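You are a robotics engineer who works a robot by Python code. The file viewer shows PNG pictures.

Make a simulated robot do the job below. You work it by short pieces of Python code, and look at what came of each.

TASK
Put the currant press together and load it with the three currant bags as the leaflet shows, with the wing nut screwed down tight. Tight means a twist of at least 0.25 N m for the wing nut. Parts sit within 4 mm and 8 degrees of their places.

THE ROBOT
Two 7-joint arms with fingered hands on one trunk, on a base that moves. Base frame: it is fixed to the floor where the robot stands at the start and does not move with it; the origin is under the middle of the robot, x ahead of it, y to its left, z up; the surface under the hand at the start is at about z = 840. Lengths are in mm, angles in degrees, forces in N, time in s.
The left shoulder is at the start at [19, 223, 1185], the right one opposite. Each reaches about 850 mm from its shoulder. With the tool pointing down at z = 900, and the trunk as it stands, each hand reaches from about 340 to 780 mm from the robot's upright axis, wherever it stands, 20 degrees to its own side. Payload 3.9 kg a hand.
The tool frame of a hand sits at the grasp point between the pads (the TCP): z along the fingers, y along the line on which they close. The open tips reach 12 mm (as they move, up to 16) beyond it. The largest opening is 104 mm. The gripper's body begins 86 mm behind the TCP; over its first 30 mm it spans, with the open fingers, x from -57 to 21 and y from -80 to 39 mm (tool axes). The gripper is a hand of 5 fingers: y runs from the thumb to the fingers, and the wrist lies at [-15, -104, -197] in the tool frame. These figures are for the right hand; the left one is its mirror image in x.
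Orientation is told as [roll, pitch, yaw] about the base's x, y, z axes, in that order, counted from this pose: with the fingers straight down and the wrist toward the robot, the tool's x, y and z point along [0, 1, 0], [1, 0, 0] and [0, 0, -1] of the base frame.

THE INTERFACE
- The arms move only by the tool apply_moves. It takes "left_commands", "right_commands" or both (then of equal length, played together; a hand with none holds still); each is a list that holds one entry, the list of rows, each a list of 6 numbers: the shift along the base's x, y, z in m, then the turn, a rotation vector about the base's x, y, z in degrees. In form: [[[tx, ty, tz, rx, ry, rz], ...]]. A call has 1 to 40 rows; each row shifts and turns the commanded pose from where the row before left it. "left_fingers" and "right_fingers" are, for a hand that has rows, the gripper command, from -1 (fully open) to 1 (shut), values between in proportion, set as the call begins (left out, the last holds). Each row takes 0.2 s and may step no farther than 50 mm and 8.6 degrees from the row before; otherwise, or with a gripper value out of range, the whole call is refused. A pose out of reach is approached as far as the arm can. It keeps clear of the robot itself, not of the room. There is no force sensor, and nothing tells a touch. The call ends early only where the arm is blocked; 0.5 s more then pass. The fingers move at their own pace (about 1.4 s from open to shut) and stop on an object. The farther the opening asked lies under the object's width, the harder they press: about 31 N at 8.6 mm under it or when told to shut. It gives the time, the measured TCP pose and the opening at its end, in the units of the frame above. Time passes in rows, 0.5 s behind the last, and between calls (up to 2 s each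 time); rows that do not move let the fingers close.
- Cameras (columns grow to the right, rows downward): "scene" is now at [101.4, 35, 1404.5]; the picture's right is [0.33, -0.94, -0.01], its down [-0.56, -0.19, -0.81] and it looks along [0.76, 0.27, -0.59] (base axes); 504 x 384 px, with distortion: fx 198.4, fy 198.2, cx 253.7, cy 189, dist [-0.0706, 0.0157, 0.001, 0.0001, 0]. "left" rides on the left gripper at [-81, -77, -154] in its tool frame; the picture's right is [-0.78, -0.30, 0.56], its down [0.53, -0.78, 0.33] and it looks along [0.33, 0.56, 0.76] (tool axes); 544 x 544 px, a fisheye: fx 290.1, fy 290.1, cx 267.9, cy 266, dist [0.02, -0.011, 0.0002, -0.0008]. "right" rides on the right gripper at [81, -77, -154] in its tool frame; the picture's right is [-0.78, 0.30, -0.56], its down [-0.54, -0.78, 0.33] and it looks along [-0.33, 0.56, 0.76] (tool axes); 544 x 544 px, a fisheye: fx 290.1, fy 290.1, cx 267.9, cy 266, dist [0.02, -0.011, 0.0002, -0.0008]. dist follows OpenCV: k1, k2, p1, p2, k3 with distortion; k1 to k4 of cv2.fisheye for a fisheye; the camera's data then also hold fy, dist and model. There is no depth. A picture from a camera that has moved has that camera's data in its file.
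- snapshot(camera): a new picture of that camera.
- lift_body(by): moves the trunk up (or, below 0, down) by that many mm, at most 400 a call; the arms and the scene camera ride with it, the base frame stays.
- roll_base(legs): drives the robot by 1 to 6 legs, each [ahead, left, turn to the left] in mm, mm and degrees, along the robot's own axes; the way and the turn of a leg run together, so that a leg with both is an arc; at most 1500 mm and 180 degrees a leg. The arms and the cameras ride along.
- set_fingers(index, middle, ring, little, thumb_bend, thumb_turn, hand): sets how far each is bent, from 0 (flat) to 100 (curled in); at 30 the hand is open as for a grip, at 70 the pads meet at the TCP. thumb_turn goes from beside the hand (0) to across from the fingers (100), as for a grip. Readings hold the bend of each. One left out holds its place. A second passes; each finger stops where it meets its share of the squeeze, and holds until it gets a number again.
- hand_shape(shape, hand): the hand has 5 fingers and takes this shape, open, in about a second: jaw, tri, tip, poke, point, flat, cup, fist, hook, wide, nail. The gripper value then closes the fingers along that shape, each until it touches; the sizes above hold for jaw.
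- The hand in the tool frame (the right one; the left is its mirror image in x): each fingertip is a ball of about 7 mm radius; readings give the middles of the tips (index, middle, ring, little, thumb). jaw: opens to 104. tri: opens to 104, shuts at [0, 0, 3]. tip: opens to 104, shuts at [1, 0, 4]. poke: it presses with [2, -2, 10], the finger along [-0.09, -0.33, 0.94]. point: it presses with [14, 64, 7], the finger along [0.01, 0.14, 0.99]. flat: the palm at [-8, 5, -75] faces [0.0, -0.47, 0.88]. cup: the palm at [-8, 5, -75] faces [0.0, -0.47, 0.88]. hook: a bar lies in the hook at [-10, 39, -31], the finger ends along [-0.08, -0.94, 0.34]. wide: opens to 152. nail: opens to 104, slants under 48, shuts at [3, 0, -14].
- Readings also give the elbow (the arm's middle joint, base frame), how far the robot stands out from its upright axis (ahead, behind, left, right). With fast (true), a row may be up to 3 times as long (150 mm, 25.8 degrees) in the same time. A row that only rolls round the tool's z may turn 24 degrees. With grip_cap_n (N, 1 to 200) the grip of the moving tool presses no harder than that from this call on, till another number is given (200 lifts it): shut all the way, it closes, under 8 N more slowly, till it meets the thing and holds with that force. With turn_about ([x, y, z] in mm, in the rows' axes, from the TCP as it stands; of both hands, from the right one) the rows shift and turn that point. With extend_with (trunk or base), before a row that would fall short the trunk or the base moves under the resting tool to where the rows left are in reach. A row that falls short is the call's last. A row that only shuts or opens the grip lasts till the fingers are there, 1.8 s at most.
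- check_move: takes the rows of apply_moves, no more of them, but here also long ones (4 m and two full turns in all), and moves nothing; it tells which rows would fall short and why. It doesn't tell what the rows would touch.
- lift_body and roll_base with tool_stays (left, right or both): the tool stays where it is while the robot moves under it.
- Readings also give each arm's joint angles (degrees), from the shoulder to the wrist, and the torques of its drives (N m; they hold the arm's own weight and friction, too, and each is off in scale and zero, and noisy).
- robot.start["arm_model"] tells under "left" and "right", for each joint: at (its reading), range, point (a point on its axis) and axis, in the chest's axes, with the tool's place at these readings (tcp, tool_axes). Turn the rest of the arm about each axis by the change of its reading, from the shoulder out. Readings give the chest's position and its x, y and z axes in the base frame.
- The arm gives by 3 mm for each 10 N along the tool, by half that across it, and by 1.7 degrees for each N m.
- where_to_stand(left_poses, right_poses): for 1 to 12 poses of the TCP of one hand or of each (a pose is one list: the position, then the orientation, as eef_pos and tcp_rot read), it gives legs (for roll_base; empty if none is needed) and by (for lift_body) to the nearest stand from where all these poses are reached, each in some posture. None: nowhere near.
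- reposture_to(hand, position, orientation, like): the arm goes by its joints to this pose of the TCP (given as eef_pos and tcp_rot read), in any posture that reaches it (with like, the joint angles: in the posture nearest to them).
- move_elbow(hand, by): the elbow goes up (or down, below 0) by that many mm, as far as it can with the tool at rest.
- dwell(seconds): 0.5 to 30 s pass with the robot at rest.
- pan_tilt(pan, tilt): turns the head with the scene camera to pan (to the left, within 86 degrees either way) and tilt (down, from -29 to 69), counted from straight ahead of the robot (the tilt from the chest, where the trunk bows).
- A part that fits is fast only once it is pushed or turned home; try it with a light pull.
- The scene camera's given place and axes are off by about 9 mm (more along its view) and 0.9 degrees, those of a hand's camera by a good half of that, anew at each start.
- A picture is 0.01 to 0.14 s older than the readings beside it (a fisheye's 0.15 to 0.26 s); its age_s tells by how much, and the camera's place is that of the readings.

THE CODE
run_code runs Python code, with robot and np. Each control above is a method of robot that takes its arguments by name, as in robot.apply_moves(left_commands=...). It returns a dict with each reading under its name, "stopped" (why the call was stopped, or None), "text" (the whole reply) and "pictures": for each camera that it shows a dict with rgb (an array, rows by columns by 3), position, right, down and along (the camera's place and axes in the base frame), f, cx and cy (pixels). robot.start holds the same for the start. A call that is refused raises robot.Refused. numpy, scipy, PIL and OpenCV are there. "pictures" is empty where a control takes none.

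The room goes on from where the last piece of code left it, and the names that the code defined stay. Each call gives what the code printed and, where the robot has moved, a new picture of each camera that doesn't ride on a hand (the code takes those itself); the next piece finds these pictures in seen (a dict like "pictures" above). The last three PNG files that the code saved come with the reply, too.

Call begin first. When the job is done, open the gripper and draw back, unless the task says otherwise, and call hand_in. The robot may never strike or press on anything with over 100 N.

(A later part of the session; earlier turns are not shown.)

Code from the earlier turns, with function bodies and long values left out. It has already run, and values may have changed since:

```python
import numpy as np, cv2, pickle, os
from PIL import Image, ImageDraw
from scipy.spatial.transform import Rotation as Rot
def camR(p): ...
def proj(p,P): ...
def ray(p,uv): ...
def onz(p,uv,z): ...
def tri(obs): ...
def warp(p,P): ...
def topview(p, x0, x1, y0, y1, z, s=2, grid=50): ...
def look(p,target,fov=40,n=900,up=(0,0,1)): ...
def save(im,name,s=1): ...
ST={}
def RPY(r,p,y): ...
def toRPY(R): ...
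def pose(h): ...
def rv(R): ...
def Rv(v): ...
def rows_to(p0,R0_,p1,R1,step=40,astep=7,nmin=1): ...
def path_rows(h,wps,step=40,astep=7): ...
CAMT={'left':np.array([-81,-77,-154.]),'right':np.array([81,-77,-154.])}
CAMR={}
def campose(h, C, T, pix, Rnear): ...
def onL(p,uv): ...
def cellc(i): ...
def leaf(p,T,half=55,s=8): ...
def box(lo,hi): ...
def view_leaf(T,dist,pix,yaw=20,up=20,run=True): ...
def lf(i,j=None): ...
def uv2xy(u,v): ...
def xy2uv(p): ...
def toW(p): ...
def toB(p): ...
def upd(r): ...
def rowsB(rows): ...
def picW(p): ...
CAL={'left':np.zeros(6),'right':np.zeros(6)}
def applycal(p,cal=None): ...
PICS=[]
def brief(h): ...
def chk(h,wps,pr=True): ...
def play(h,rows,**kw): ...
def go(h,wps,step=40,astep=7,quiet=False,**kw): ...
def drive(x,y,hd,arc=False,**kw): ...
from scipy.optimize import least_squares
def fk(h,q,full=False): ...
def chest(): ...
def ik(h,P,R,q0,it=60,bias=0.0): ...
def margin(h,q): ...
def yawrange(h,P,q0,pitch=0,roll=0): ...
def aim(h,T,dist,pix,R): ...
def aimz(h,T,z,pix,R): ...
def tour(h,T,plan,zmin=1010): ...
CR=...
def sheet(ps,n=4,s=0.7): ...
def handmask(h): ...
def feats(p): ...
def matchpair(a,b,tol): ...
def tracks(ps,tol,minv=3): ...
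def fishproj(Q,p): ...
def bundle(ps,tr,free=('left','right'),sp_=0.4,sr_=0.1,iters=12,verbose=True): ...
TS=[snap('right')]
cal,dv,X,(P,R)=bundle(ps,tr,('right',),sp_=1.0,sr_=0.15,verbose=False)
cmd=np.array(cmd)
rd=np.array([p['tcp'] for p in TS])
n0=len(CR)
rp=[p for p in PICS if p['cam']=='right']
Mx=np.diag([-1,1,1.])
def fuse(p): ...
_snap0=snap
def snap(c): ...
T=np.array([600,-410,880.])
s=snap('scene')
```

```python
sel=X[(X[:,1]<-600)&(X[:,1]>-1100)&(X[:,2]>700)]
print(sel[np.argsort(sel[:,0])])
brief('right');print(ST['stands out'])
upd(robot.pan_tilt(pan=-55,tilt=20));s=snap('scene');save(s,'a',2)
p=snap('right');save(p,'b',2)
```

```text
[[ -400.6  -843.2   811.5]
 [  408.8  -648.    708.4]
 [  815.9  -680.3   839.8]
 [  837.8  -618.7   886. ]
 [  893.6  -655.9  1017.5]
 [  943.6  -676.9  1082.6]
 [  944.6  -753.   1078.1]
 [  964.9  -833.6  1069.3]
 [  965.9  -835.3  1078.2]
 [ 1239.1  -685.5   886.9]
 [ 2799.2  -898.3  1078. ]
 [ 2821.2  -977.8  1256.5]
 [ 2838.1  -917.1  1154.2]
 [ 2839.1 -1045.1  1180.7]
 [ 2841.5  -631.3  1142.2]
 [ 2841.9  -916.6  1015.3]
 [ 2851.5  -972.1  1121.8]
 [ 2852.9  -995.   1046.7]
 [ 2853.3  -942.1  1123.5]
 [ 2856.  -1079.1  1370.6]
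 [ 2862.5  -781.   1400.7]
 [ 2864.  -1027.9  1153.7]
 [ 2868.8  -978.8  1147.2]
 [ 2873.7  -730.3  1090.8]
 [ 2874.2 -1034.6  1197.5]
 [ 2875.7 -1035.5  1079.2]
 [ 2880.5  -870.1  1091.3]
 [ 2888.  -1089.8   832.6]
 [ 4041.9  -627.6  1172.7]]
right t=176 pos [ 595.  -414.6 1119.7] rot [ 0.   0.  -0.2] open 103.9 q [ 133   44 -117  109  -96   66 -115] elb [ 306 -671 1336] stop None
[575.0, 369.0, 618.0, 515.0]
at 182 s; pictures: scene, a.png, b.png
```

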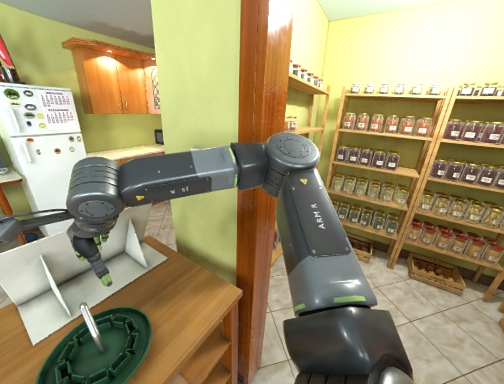

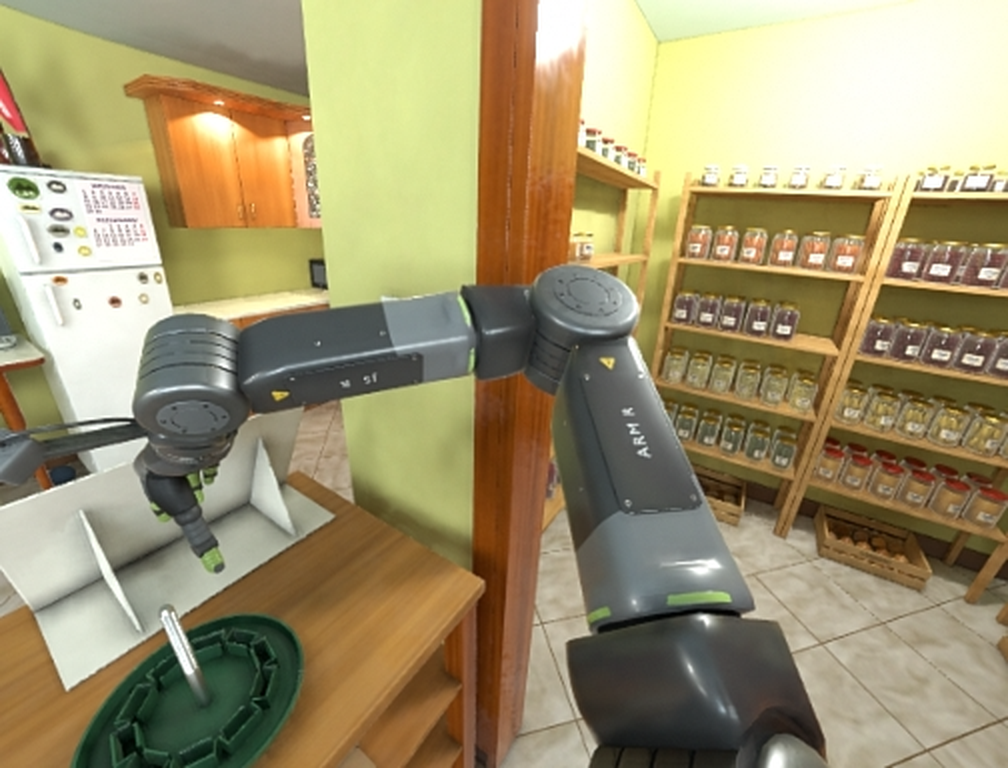

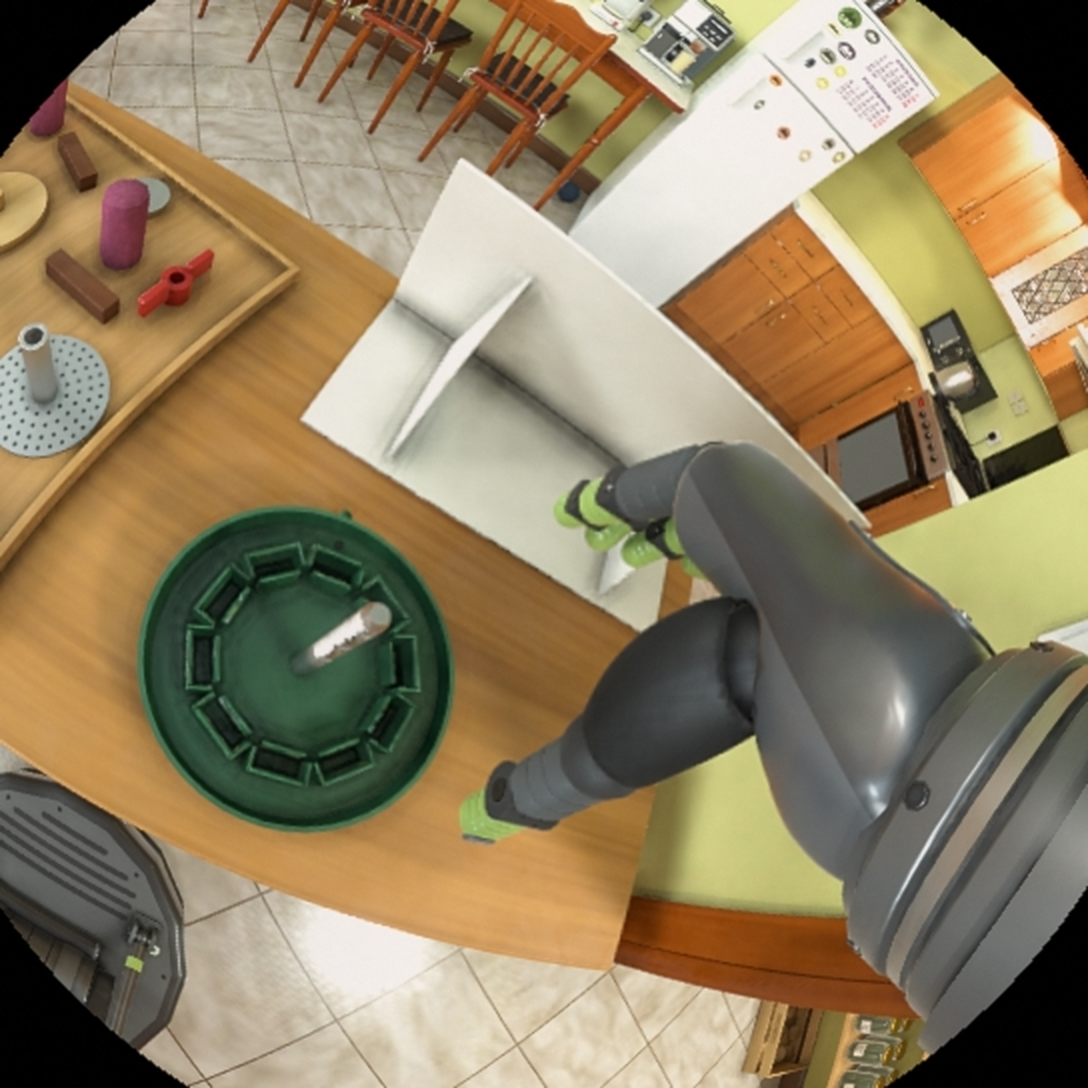

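```python
def vline(obs):
    A=[];b=[]
    for p,uv in obs:
        v=ray(p,np.array(uv,float));n=np.array([-v[1],v[0]]);n/=np.linalg.norm(n);A.append(n);b.append(n@p['position'][:2])
    return np.linalg.lstsq(np.array(A),np.array(b),rcond=None)[0]
print('corner',onz(p,np.array((612,968))/2,840))
print('frame/wall',vline([(p,(633/2,897/2)),(p,(850/2,920/2)),(s,(479/2,200/2))]))
print('frame edge',vline([(p,(617/2,960/2)),(p,(900/2,1012/2)),(s,(531/2,200/2))]))
PP=[p]
upd(robot.pan_tilt(pan=-15,tilt=45))
T=np.array([605,-375,880.])
for r_,p_,y_,z,pix in [(0,0,0,1075,(150,300)),(0,0,-45,1075,(150,300)),(0,0,-90,1075,(150,300)),(0,0,-140,1075,(150,300)),(0,0,-190,1075,(150,300))]:
    print(aimz('right',T,z,pix,RPY(r_,p_,y_)))
```

```text
corner [ 464.1 -754.9  840. ]
frame/wall [ 541.8 -788.9]
frame edge [ 468.5 -809.3]
[ 571.2 -434.  1075. ]
[ 539.4 -392.8 1075. ]
[ 546.  -341.2 1075. ]
[ 593.  -308.1 1075. ]
[ 648.6 -322.8 1075. ]
at 186 s; pictures: scene
```

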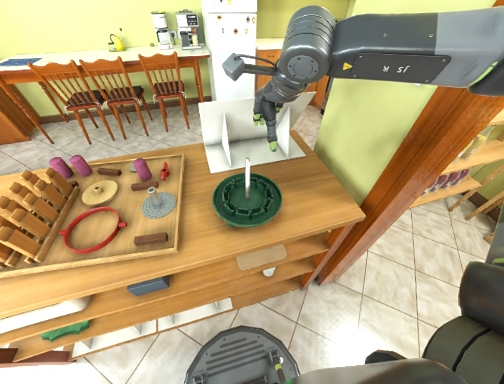

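```python
PP+=tour('right',T,[(0,0,-10,1075,(150,300)),(0,0,-45,1075,(150,300)),(0,0,-90,1075,(150,300)),(0,0,-135,1075,(150,300)),(0,0,-175,1075,(130,340))])
save(sheet(PP,3),'a',1.1)
```

```text
right t=189 pos [ 562.2 -427.7 1074.3] rot [ -0.   -0.2 -10.3] open 103.9 q [ 132   47 -120  120 -105   70  -96] elb [ 304 -679 1323] stop None
right t=191 pos [ 539.9 -394.2 1076.2] rot [ -0.1   0.3 -45.2] open 103.9 q [ 132   30 -119  115  -93   90  -58] elb [ 345 -601 1359] stop None
right t=194 pos [ 547.  -341.6 1074. ] rot [  0.2   0.2 -90.1] open 103.9 q [ 126   10 -118   90  -70  106  -25] elb [ 392 -493 1356] stop None
right t=197 pos [ 586.6 -309.  1073.7] rot [  -0.3   -0.1 -135. ] open 103.9 q [ 119   -6 -133   51  -43  115   -6] elb [ 408 -407 1318] stop None
right t=199 pos [ 577.3 -318.6 1077. ] rot [   0.4   -0.1 -175.4] open 103.9 q [ 116    1 -131   47  -27  114   30] elb [ 417 -448 1308] stop None
at 200 s; pictures: scene, a.png
```

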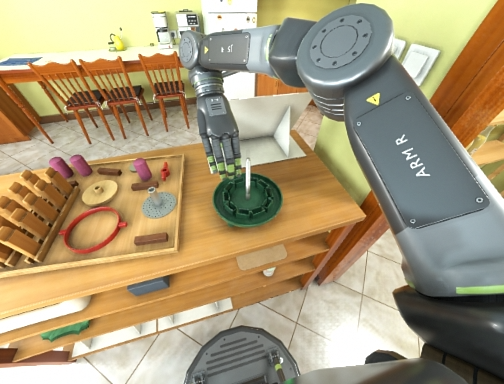

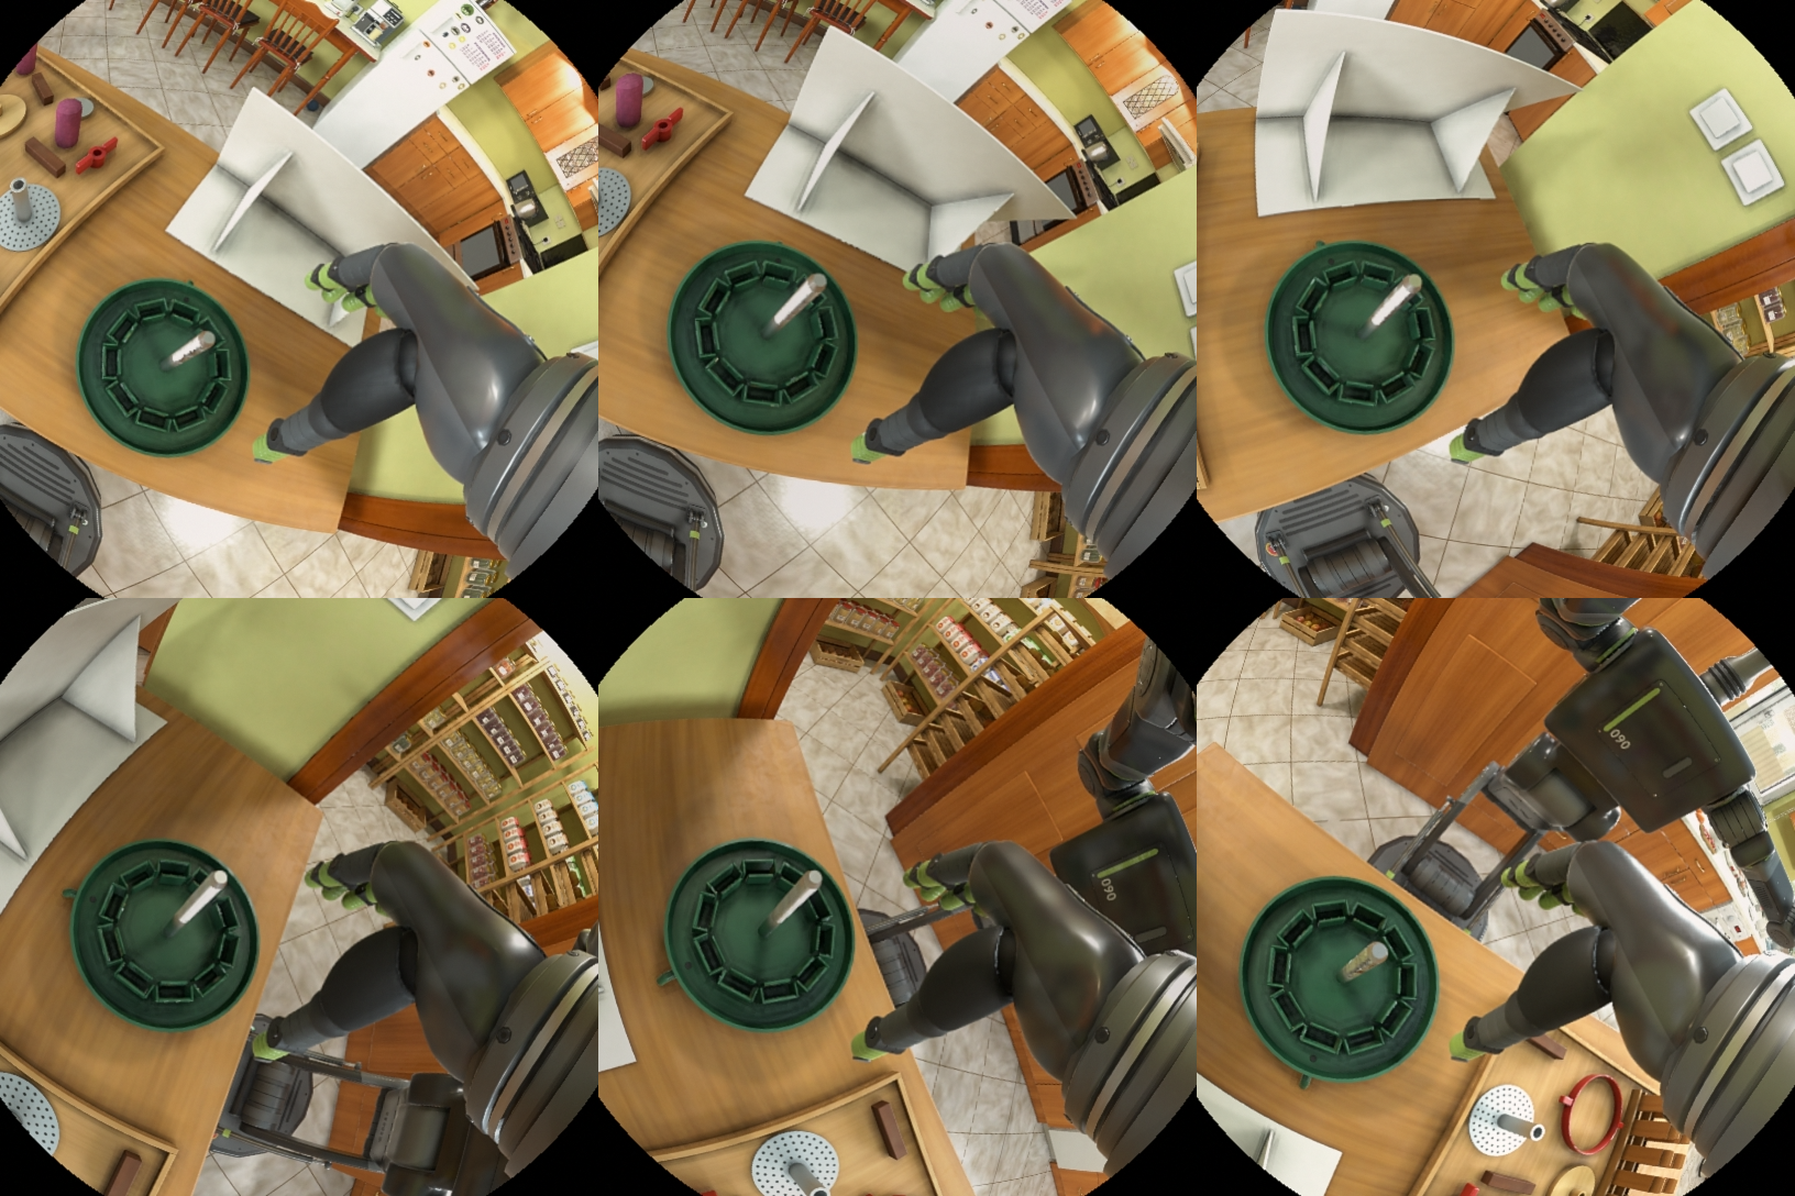

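```python
go('right',[((560,-260,1075),RPY(0,0,-100))])
for t,R in [((560,-215,950),RPY(0,0,-100)),((470,-290,950),RPY(0,0,-70)),((440,-440,950),RPY(0,0,-20))]:
    if chk('right',[(t,R)]):
        go('right',[(t,R)]);upd(robot.dwell(seconds=0.5));PP.append(snap('right'))
go('right',[((440,-440,1075),None)])
def bright(a,g=0.6): return (255*(np.array(a)/255.)**g).astype(np.uint8)
save(sheet([bright(look(p,(605,-375,890),62,800)['rgb']) for p in PP[-3:]]+[bright(topview(PP[5],475,735,-505,-245,885,800/260))[:800,:800]],2),'a')
```

```text
right t=204 pos [ 559.7 -261.2 1074.2] rot [ -0.2   0.  -99.6] open 103.9 q [ 117   -3 -112   68  -69  115  -18] elb [ 412 -416 1317] stop None
right t=206 pos [ 561.9 -213.7  949.3] rot [   0.2    0.3 -100.3] open 103.9 q [  97  -10 -106   60  -85  114  -12] elb [ 434 -377 1205] stop None
right t=209 pos [ 470.6 -290.8  952.4] rot [ -0.2  -0.2 -69.8] open 103.9 q [ 109    7 -112  109  -88  102  -13] elb [ 431 -476 1272] stop None
right hand would fall short: row 1 (row 1: joint 4 at its end (1 is at the shoulder); short by 12.0 mm and 4.0 degrees; the last pose is in reach with the trunk moved by 50.0 mm; with extend_with the robot looks for a place from which the rows are in reach)
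right t=212 pos [ 437.8 -443.5 1072.4] rot [ -0.2  -0.2 -69.8] open 103.9 q [ 136   35 -119  130  -80  101  -29] elb [ 318 -627 1371] stop None
at 212 s; pictures: scene, a.png
```

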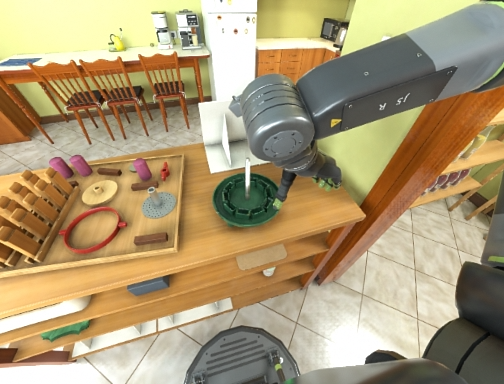

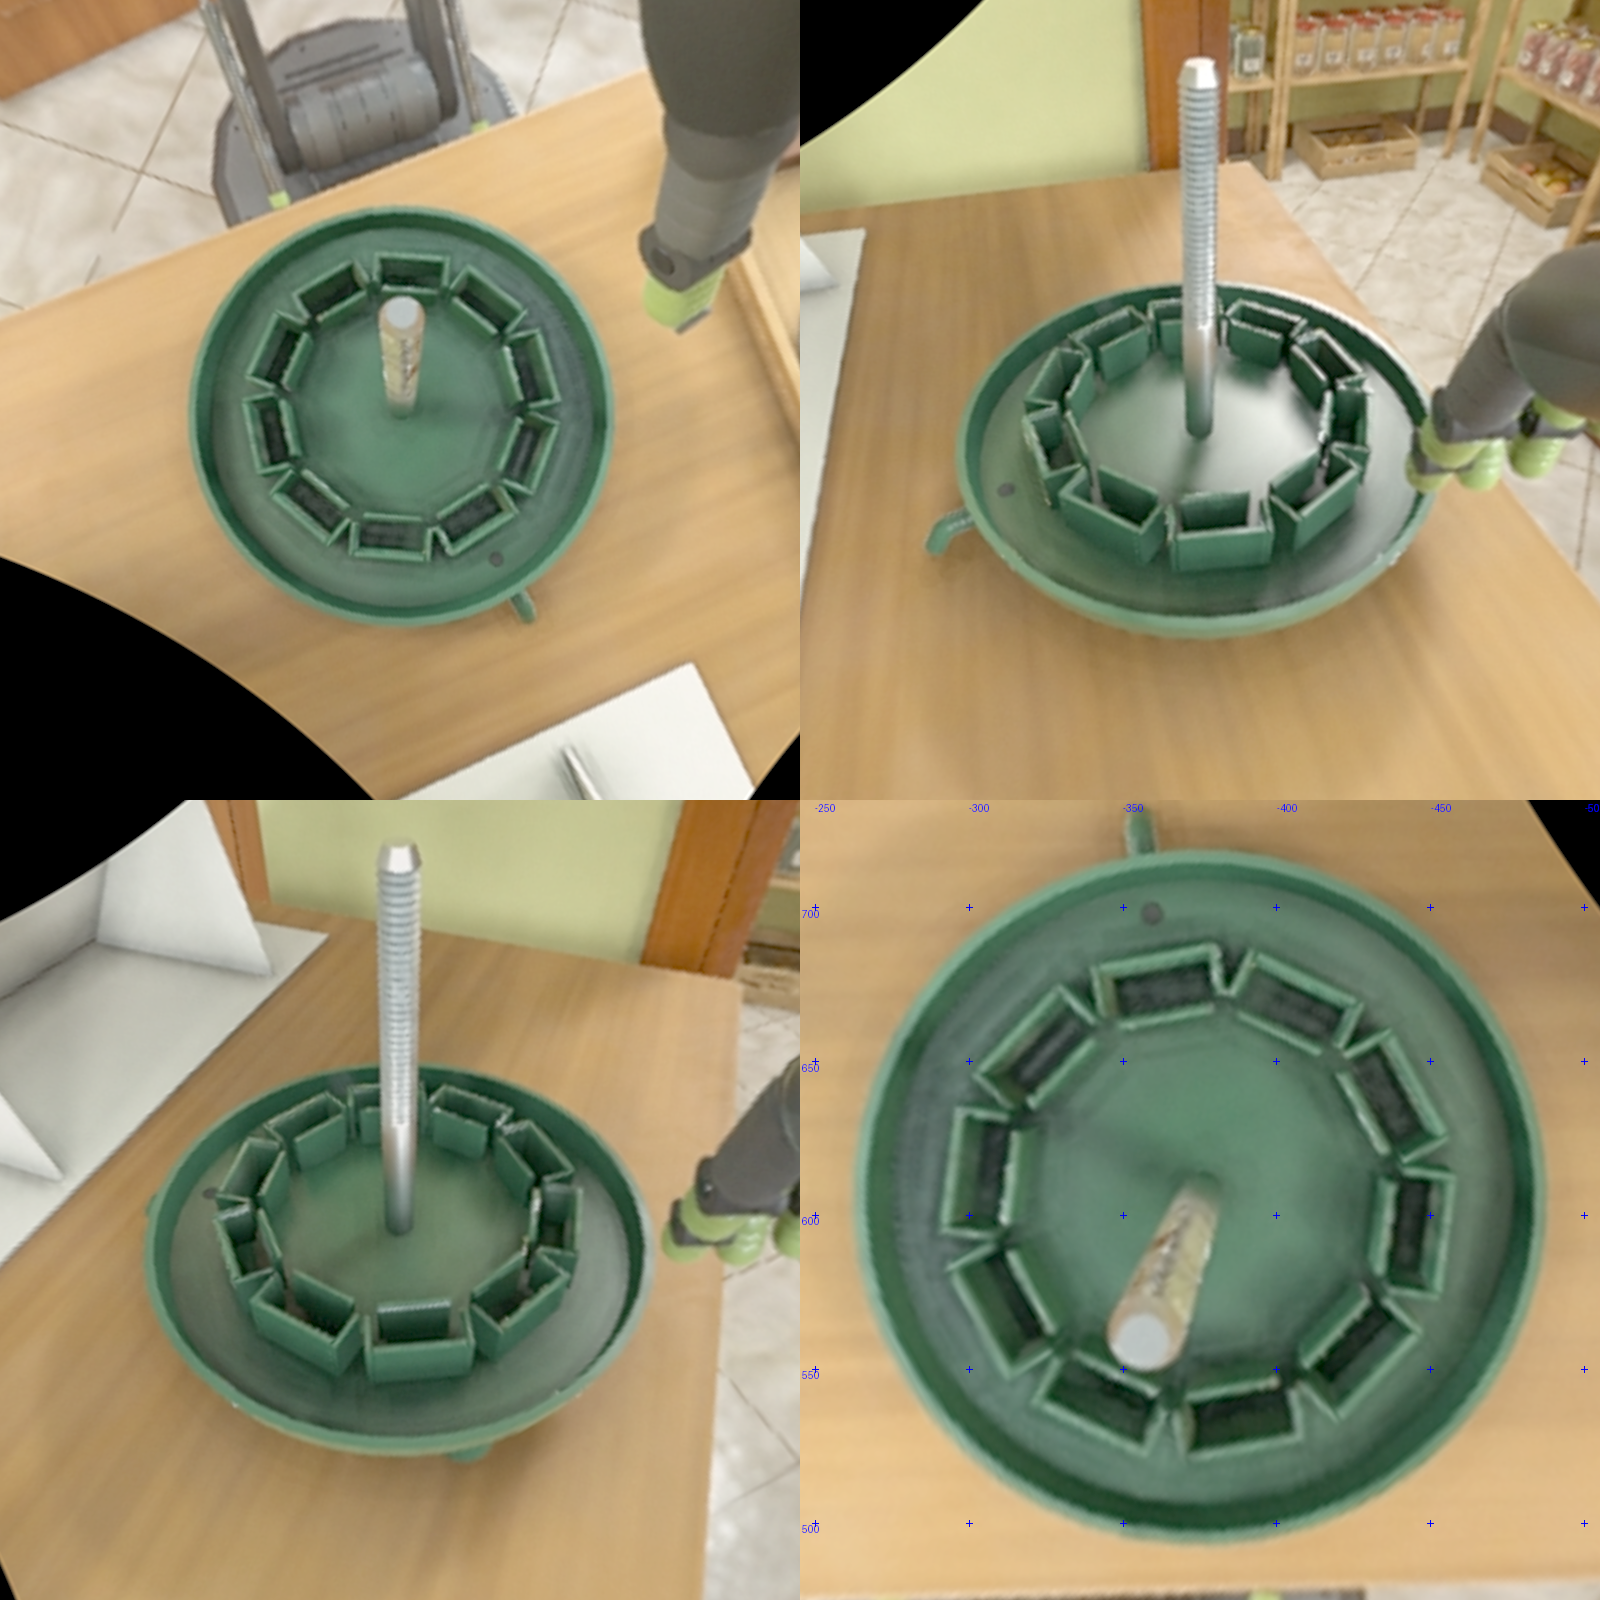

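```python
from scipy.ndimage import map_coordinates, gaussian_filter
def setposes(ps,PR):
    for p,P_,R_ in zip(ps,*PR):
        p['position']=P_.copy();p['right'],p['down'],p['along']=R_.T
        h=p['cam'];Rc=R_@Rv(CAL[h][3:]).T;p['Rv']=Rc@CAMR[h].T;p['tv']=P_-Rc@CAL[h][:3]-p['Rv']@CAMT[h]
ps=CR+TS[:1]+PP
[applycal(p) for p in ps]
tr=tracks(ps,3);cal,dv,X,PR=bundle(ps,tr,('right',),sp_=0.4,sr_=0.06)
CAL['right']=cal[1].copy();setposes(ps,PR)
def img32(p):
    if 'f32' not in p: p['f32']=cv2.GaussianBlur(p['rgb'].astype(np.float32),(0,0),0.6)
    return p['f32']
def samp(p,uv,im=None):
    im=img32(p) if im is None else im
    sh=uv.shape[:-1];u=uv.reshape(-1,2).astype(np.float32)
    n=len(u);k=1000;pad=(-n)%k;u=np.vstack([u,np.zeros((pad,2),np.float32)]).reshape(-1,k,2)
    o=cv2.remap(im,u[...,0],u[...,1],cv2.INTER_CUBIC);return o.reshape(-1,*o.shape[2:])[:n].reshape(*sh,*o.shape[2:])
def edgefit(ps,model,x0,ws=(6,3,2,1.5),prior=None,minmag=4,verbose=True,maskh=True):
    # model(x,p)->(P,T[,colorvec]) points and tangents
    x=np.array(x0,float);x00=x.copy()
    for w in ws:
        M=[]
        for p in ps:
            o=model(x,p);P,T=o[:2];u=proj(p,P);t=proj(p,P+0.2*T)-u;t/=np.linalg.norm(t,axis=1)[:,None]+1e-9;n=np.c_[-t[:,1],t[:,0]]
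            s=np.arange(-w-0.5,w+0.51,0.25);c=samp(p,u[:,None]+s[None,:,None]*n[:,None])
            g=(c[:,4:]-c[:,:-4]);ss=s[2:-2]
            m=np.linalg.norm(g,axis=2) if len(o)<3 else np.einsum('nsk,nk->ns',g,np.broadcast_to(o[2],(len(P),3)))
            j=m.argmax(1);ok=(j>0)&(j<len(ss)-1)&(m.max(1)>minmag)&(u>2).all(1)&(u<541).all(1)&np.isfinite(u).all(1)
            ui=np.clip(np.nan_to_num(u).astype(int),0,543)
            if maskh: ok&=handmask(p['cam'])[ui[:,1],ui[:,0]]>0
            jj=np.clip(j,1,len(ss)-2);i=np.arange(len(j));a,b,c_=m[i,jj-1],m[i,jj],m[i,jj+1]
            off=ss[jj]+0.25*0.5*(a-c_)/np.where(a-2*b+c_==0,1,a-2*b+c_)
            M.append((ok,n[ok],(u+off[:,None]*n)[ok]))
        def f(x):
            r=[((proj(p,model(x,p)[0][ok])-e)*n).sum(1) for p,(ok,n,e) in zip(ps,M)]
            return np.concatenate(r)
        def fr(x):
            r=f(x);c=max(0.35,w/6);r=np.sign(r)*np.sqrt(np.log1p((r/c)**2))*c/0.5
            return r if prior is None else np.r_[r,(x-x00)/np.array(prior)]
        x=least_squares(fr,x,method='lm' if len(f(x))>len(x) else 'trf',diff_step=None).x
    r=f(x)
    if verbose:
        with np.printoptions(precision=2): print('fit',x,'n',len(r),'med',np.median(np.abs(r)).round(2),'inl',(np.abs(r)<0.7).mean().round(2))
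    return x
def circ(c,r,n=90,R=None):
    a=np.linspace(0,2*np.pi,n,endpoint=False);P=np.c_[np.cos(a),np.sin(a),0*a];T=np.c_[-np.sin(a),np.cos(a),0*a]
    if R is not None:P=P@R.T;T=T@R.T
    return np.asarray(c)+r*P,T
rim=edgefit(PP[:6],lambda x,p:circ(x[:3],x[3]),[607,-375,885,112])
def farrim(x,p):
    P,T=circ(x[:3],x[3]);d=p['position'][:2]-x0_[:2];far=((circ(x0_[:3],1)[0][:,:2]-x0_[:2])@d)<0 if np.linalg.norm(d)>100 else np.ones(len(P),bool)
    return P[far],T[far]
x0_=rim;rim=edgefit(PP,farrim,rim,ws=(3,2,1.5))
ims=[]
for z in(884,888,892,896):
    ims.append(bright(np.mean([np.array(topview(p,517,697,-465,-285,z,4,0)) for p in PP[:6]],0)))
save(sheet(ims,2),'a')
```

```text
tracks 1117 obs 4266 median err 0.21 <1px 0.9
cal [[ 0.    0.    0.    0.    0.    0.  ]
 [-4.29 -2.67 -4.89  0.26  0.31 -0.1 ]]
sd [[0.   0.   0.   0.   0.   0.  ]
 [0.45 0.3  0.65 0.03 0.02 0.03]]
dv
[[  0.28   0.31  -0.53   0.     0.02   0.02 324.  ]
 [ -0.14   0.26  -0.11  -0.06   0.02  -0.01 231.  ]
 [ -0.33   0.48   0.13  -0.07   0.04   0.04 304.  ]
 [ -0.25   0.33  -0.13  -0.06  -0.11   0.06 198.  ]
 [ -0.12  -0.     0.42  -0.07  -0.05   0.07 147.  ]
 [  0.17  -0.25   0.65   0.01   0.01  -0.   189.  ]
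 [ -0.35  -0.1    0.18   0.08  -0.03  -0.07 267.  ]
 [ -0.26   0.35  -0.08  -0.02   0.06  -0.01 293.  ]
 [  0.29   0.13  -0.14  -0.01  -0.05   0.04 153.  ]
 [  0.87  -0.28   0.3    0.06   0.04   0.04 169.  ]
 [ -0.01  -0.58  -0.1    0.1   -0.08   0.   333.  ]
 [  0.06  -0.24  -0.4    0.01  -0.02   0.03 278.  ]
 [ -0.04   0.06  -0.06   0.06   0.06  -0.01 213.  ]
 [  0.    -0.43   0.08  -0.03   0.03   0.04 144.  ]
 [ -0.59   0.29  -0.27  -0.01   0.01  -0.09 229.  ]
 [  0.37   0.19  -0.11  -0.02   0.02   0.03 231.  ]
 [  0.2   -0.22  -0.23  -0.08  -0.05   0.   132.  ]
 [  0.2   -0.51   0.17  -0.06   0.04  -0.05 290.  ]
 [ -0.36   0.24   0.24   0.02  -0.03  -0.08 141.  ]]
fit [ 606.02 -375.99  886.46  108.59] n 535 med 0.15 inl 1.0
fit [ 606.09 -375.93  886.08  108.69] n 395 med 0.19 inl 0.98
at 212 s; pictures: a.png
```

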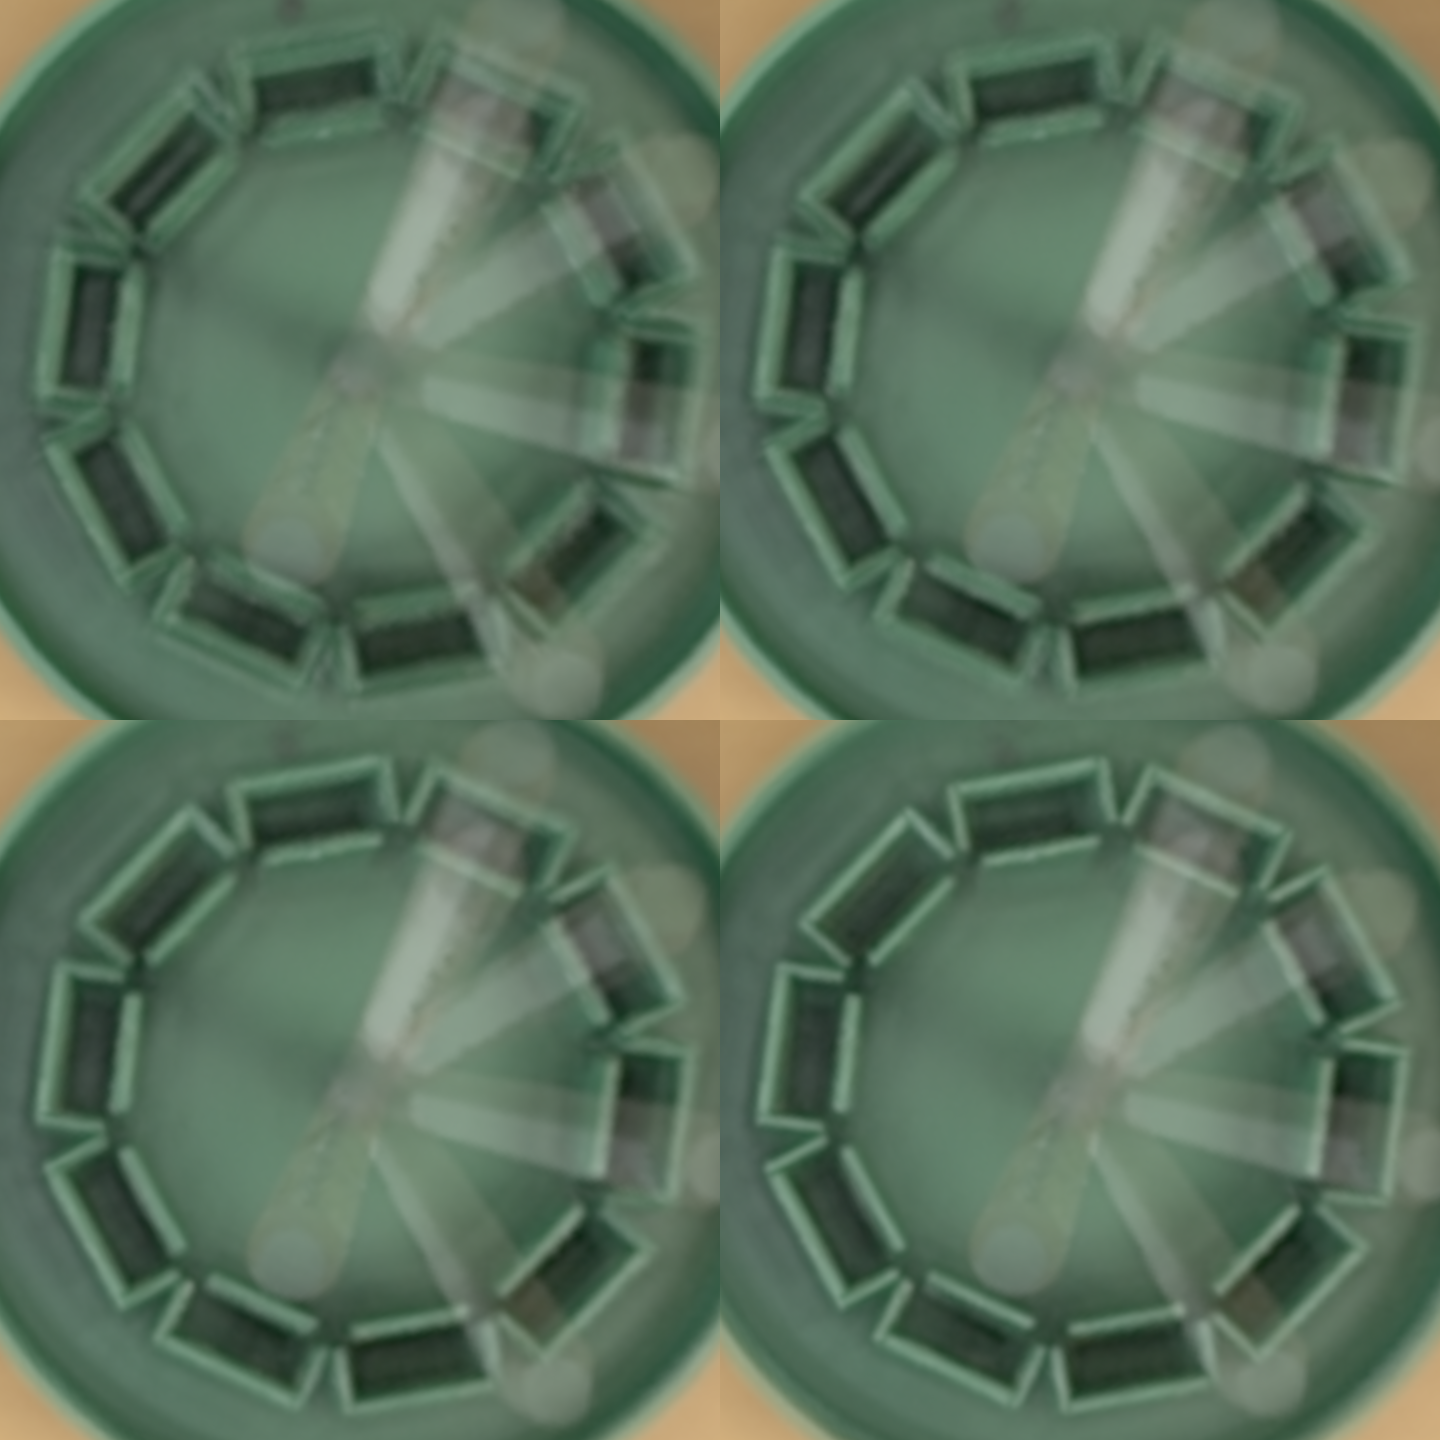

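```python
PC=rim[:2].copy()
def fold(ps,a0,z,s=12,r0=50,r1=90,tw=28,ks=range(10),stack=False):
    r=r1-np.arange(int((r1-r0)*s))/s;t=tw-np.arange(int(2*tw*s))/s;Rr,Tt=np.meshgrid(r,t,indexing='ij');o=[]
    for k in ks:
        a=np.radians(a0+36*k);P=np.stack([PC[0]+Rr*np.cos(a)-Tt*np.sin(a),PC[1]+Rr*np.sin(a)+Tt*np.cos(a),0*Rr+z],-1)
        for p in ps:o.append(warp(p,P))
    return np.array(o) if stack else np.median(o,0)
best=[]
for a0 in np.arange(9,12.1,0.25):
    f=fold(PP[:6],a0,895.5,3,tw=25.0)[...,1];g=f[:,1:];best.append((np.abs(g-g[:,::-1]).mean().round(2),a0))
print(sorted(best)[:4]);A0=sorted(best)[0][1]
for z in np.arange(893,899,1.):
    f=fold(PP,A0,z,3)[...,1];print(z,np.abs(np.diff(f,axis=0)).max(0).mean().round(2),end='; ')
def ticks(a,s,r1,tw):
    a=np.array(a,float);a=(a-a.min())/(a.max()-a.min())*255;im=Image.fromarray(a.astype(np.uint8));d=ImageDraw.Draw(im)
    for r in range(int(r1),0,-5): d.text((0,(r1-r)*s-5),str(r),fill=(255,255,0));d.line([20,(r1-r)*s,34,(r1-r)*s],fill=(255,255,0))
    for t in range(-25,26,5): d.text(((tw-t)*s-5,0),str(t),fill=(255,255,0));d.line([(tw-t)*s,12,(tw-t)*s,24],fill=(255,255,0))
    return im
save(sheet([ticks(fold(PP[:6],A0,z),12,90,28) for z in(895.5,890,880,872)],2),'a')
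for nm,obs in [('floor hole',[(0,(1006,490)),(1,(209,1193))]),('spindle top',[(0,(1199,62)),(1,(399,846))])]:
    qs=[look(p,(605,-375,890),62,800) for p in PP[-2:]];print(nm,tri([(qs[0],np.array(obs[0][1])-(800,0)),(qs[1],np.array(obs[1][1])-(0,800))]+([(look(PP[5],(605,-375,890),62,800),np.array((496,559) if nm[0]=='f' else (404,312)))])))
```

```text
[(np.float64(1.74), np.float64(10.5)), (np.float64(2.1), np.float64(10.25)), (np.float64(3.0), np.float64(10.75)), (np.float64(3.41), np.float64(10.0))]
893.0 8.43; 894.0 8.8; 895.0 9.28; 896.0 9.46; 897.0 9.56; 898.0 9.49; floor hole (array([ 699.5, -357.8,  872.2]), [1.5, 1.0, 0.5])
spindle top (array([ 605.5, -374.2, 1038.8]), [0.2, 1.6, 1.4])
at 212 s; pictures: a.png
```

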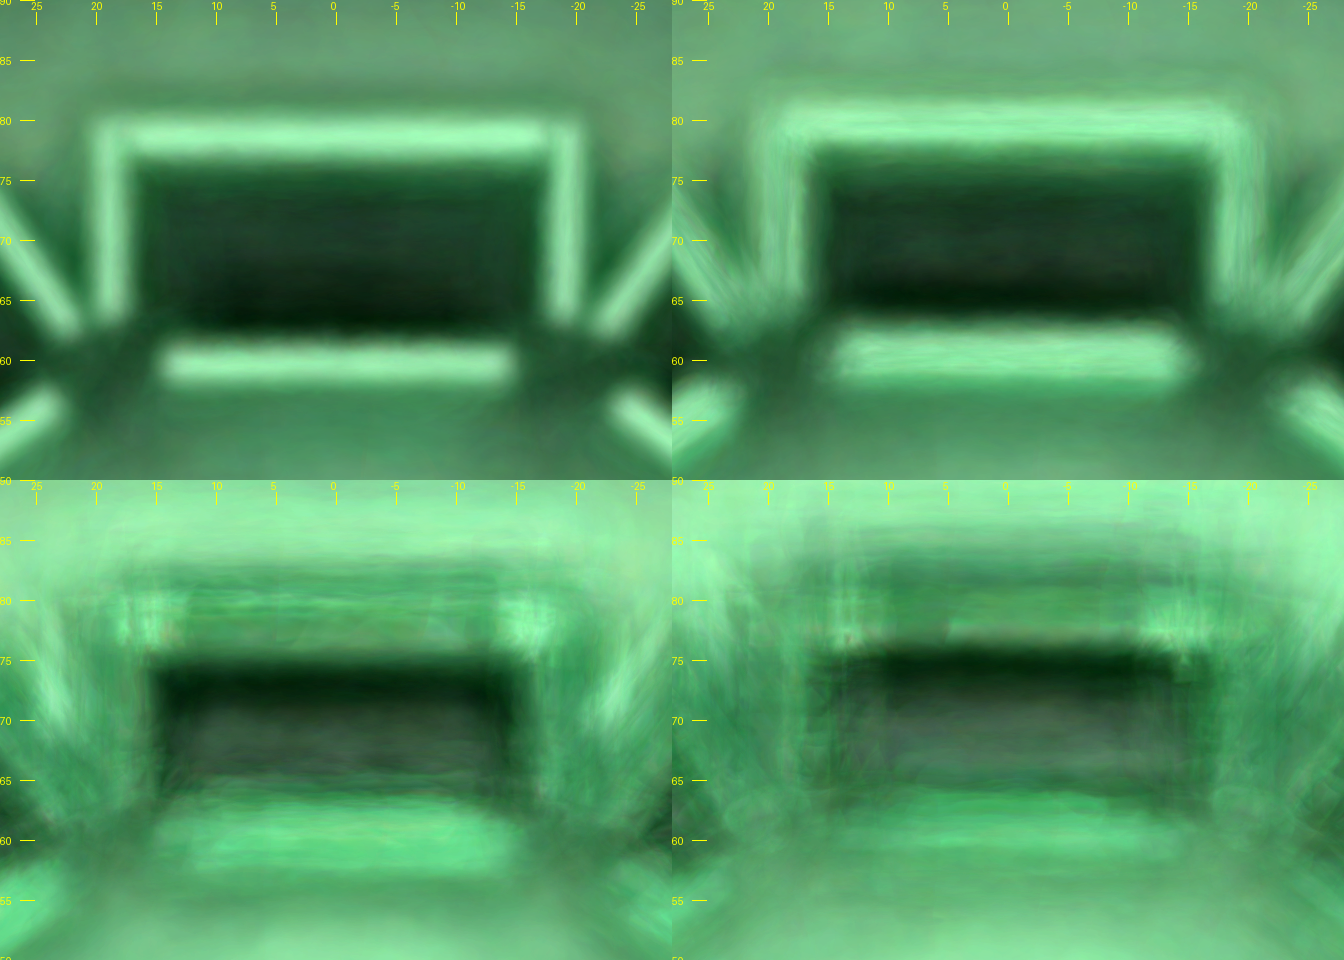

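```python
A0=10.42;RS=69.1
go('right',[((560,-400,1100),RPY(0,0,-45))])
drive(100,400,0)
upd(robot.pan_tilt(pan=-10,tilt=45))
T=np.array([690,265,930.])
SP=[]
for t,R in [((650,200,1060),RPY(0,0,0)),((600,270,1060),RPY(0,0,-50)),((650,330,1040),RPY(0,0,-90)),((620,420,1010),RPY(0,0,-90)),((470,300,1010),RPY(0,0,-45)),((600,110,1020),RPY(0,0,10)),((730,100,1020),RPY(0,0,10))]:
    w=[(np.r_[pose('right')[0][:2],1060],None),(np.r_[t[:2],1060],R),(t,R)]
    if chk('right',w):
        go('right',w);upd(robot.dwell(seconds=0.5));SP.append(snap('right'))
save(sheet(SP,4),'a',0.9)
```

```text
right t=215 pos [ 561.5 -397.2 1099.8] rot [ -0.1   0.1 -45.3] open 103.9 q [ 131   30 -116  109  -93   92  -64] elb [ 349 -604 1357] stop None
base [ 94.2 403.7   0.3] stop None
right t=224 pos [ 649.2  201.5 1060.9] rot [-0.1  0.1 -0.1] open 103.9 q [ 122   44 -117  101 -103   60 -118] elb [ 339  -36 1299] stop None
right t=227 pos [ 600.7  269.9 1058.9] rot [  0.1   0.  -50.1] open 103.9 q [ 123   22 -117   99  -95   91  -59] elb [ 389   77 1333] stop None
right t=230 pos [ 651.6  329.1 1040.3] rot [ -0.1   0.2 -90.1] open 103.9 q [ 110   -2 -115   55  -84  109  -42] elb [ 431  206 1276] stop None
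right t=232 pos [ 617.2  421.3 1010.2] rot [  0.3  -0.1 -90. ] open 103.9 q [ 103  -13 -107   48  -90  114  -35] elb [ 426  278 1234] stop None
right t=236 pos [ 470.7  299.2 1010.9] rot [ -0.2  -0.1 -45.1] open 103.9 q [ 122   21 -114  126  -95   95  -35] elb [ 397   85 1331] stop None
right t=240 pos [ 601.1  107.4 1021.3] rot [ 0.1  0.2 10.4] open 103.9 q [ 120   65 -118  108 -102   53 -141] elb [ 261 -107 1247] stop None
right t=243 pos [ 728.5  100.6 1018. ] rot [ 0.  -0.1 10. ] open 103.9 q [ 111   46 -115   75  -87   47 -159] elb [ 347  -42 1250] stop None
at 244 s; pictures: scene, a.png
```

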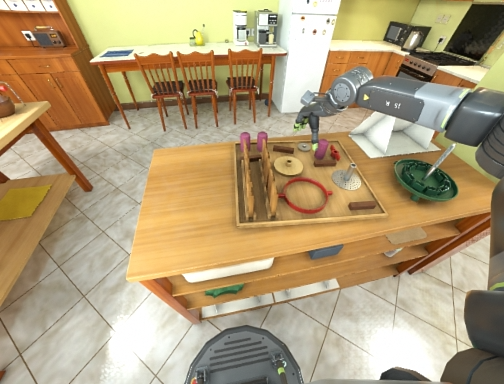

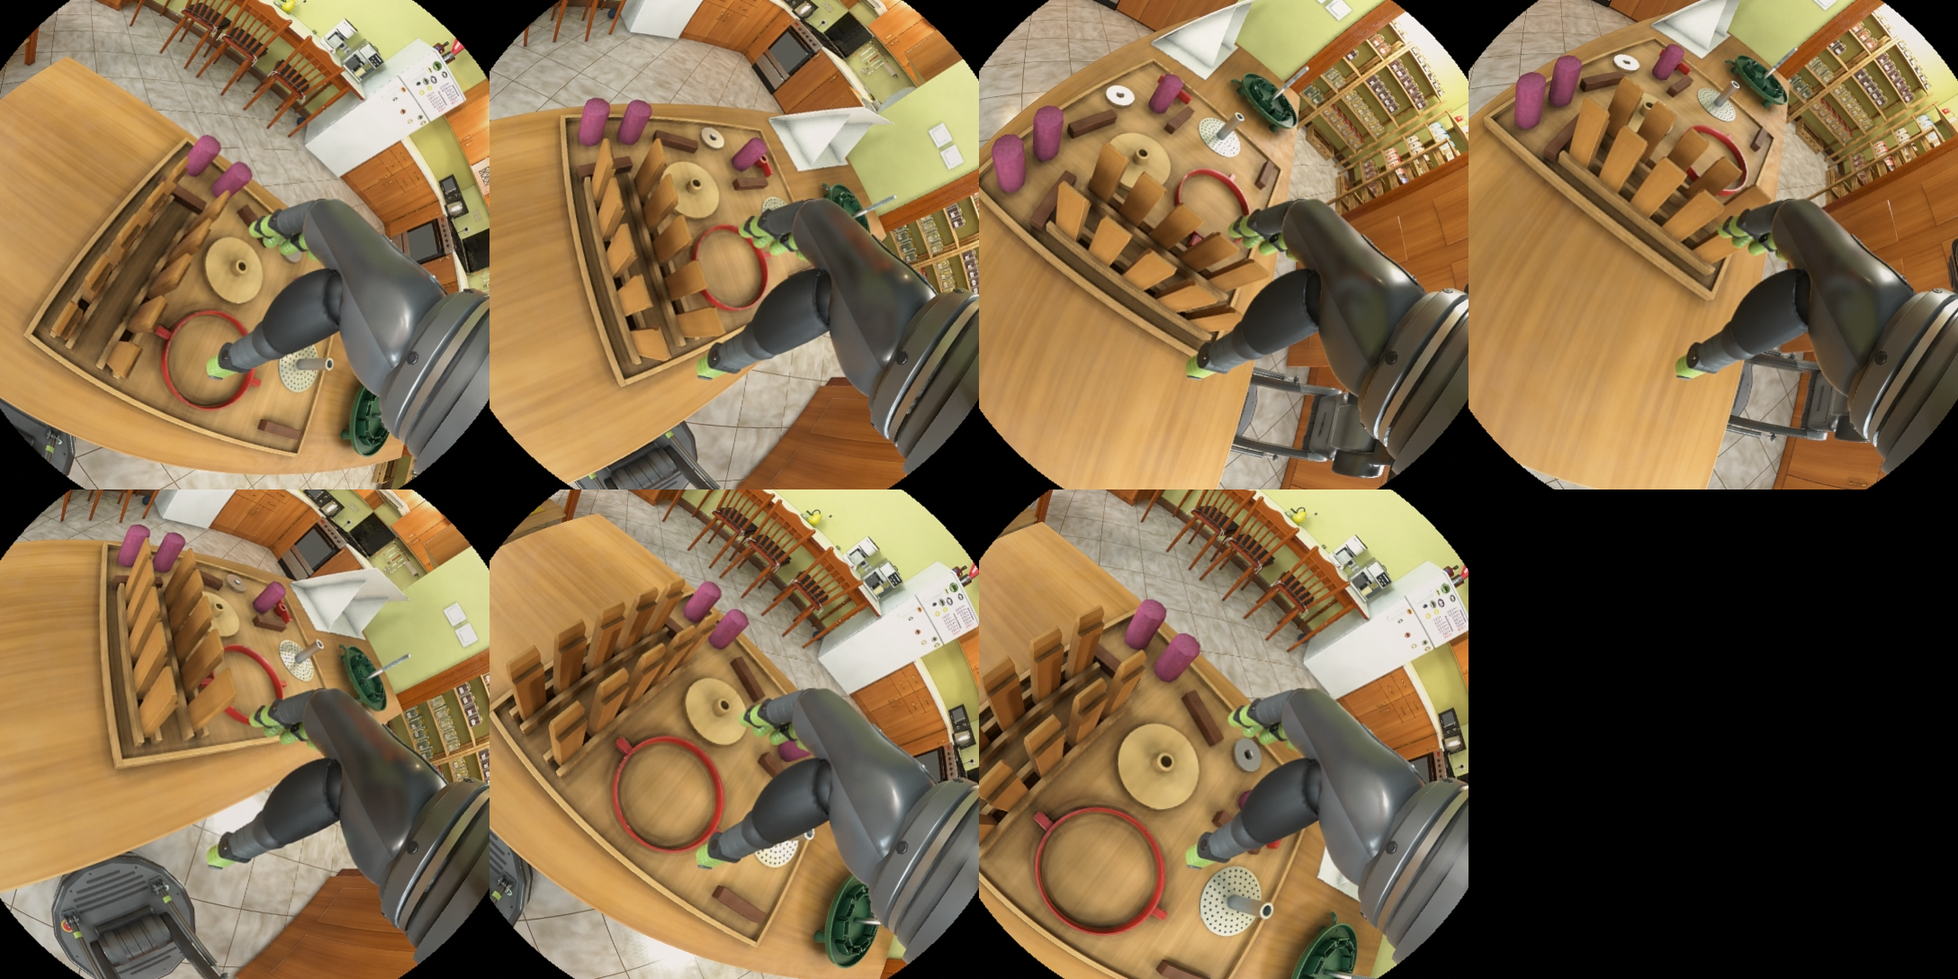

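```python
ps=CR+SP+PP[:2]
[applycal(p) for p in ps]
tr=tracks(ps,3);cal,dv,X,PR=bundle(ps,tr,('right',),sp_=0.4,sr_=0.06,verbose=False)
with np.printoptions(precision=2):print(cal[1]);print(dv[len(CR):])
setposes(SP,(PR[0][len(CR):],PR[1][len(CR):]))
QS=[look(SP[5],(660,270,920),70,900),look(SP[4],(640,270,920),60,900),look(SP[2],(700,270,920),80,900),look(SP[0],(690,270,920),80,900,up=(1,0,0))]
save(sheet([bright(q['rgb'],0.8) for q in QS],2),'a')
```

```text
[-3.53 -3.34 -6.24  0.22  0.28 -0.09]
[[-0.12 -0.49 -0.27 -0.04 -0.04 -0.04]
 [ 0.21 -0.04 -0.15 -0.03 -0.   -0.  ]
 [-0.38 -0.08 -0.27 -0.03  0.02 -0.02]
 [-0.02  0.04 -0.09  0.02  0.    0.  ]
 [-0.2   0.66  0.05  0.06 -0.09  0.04]
 [-0.16  0.2  -0.08  0.05 -0.01 -0.06]
 [ 0.28 -0.34  0.19 -0.02  0.04 -0.01]
 [ 0.   -0.05 -0.19  0.04 -0.01  0.01]
 [-0.09  0.21  0.25  0.07  0.07 -0.03]]
at 244 s; pictures: a.png
```

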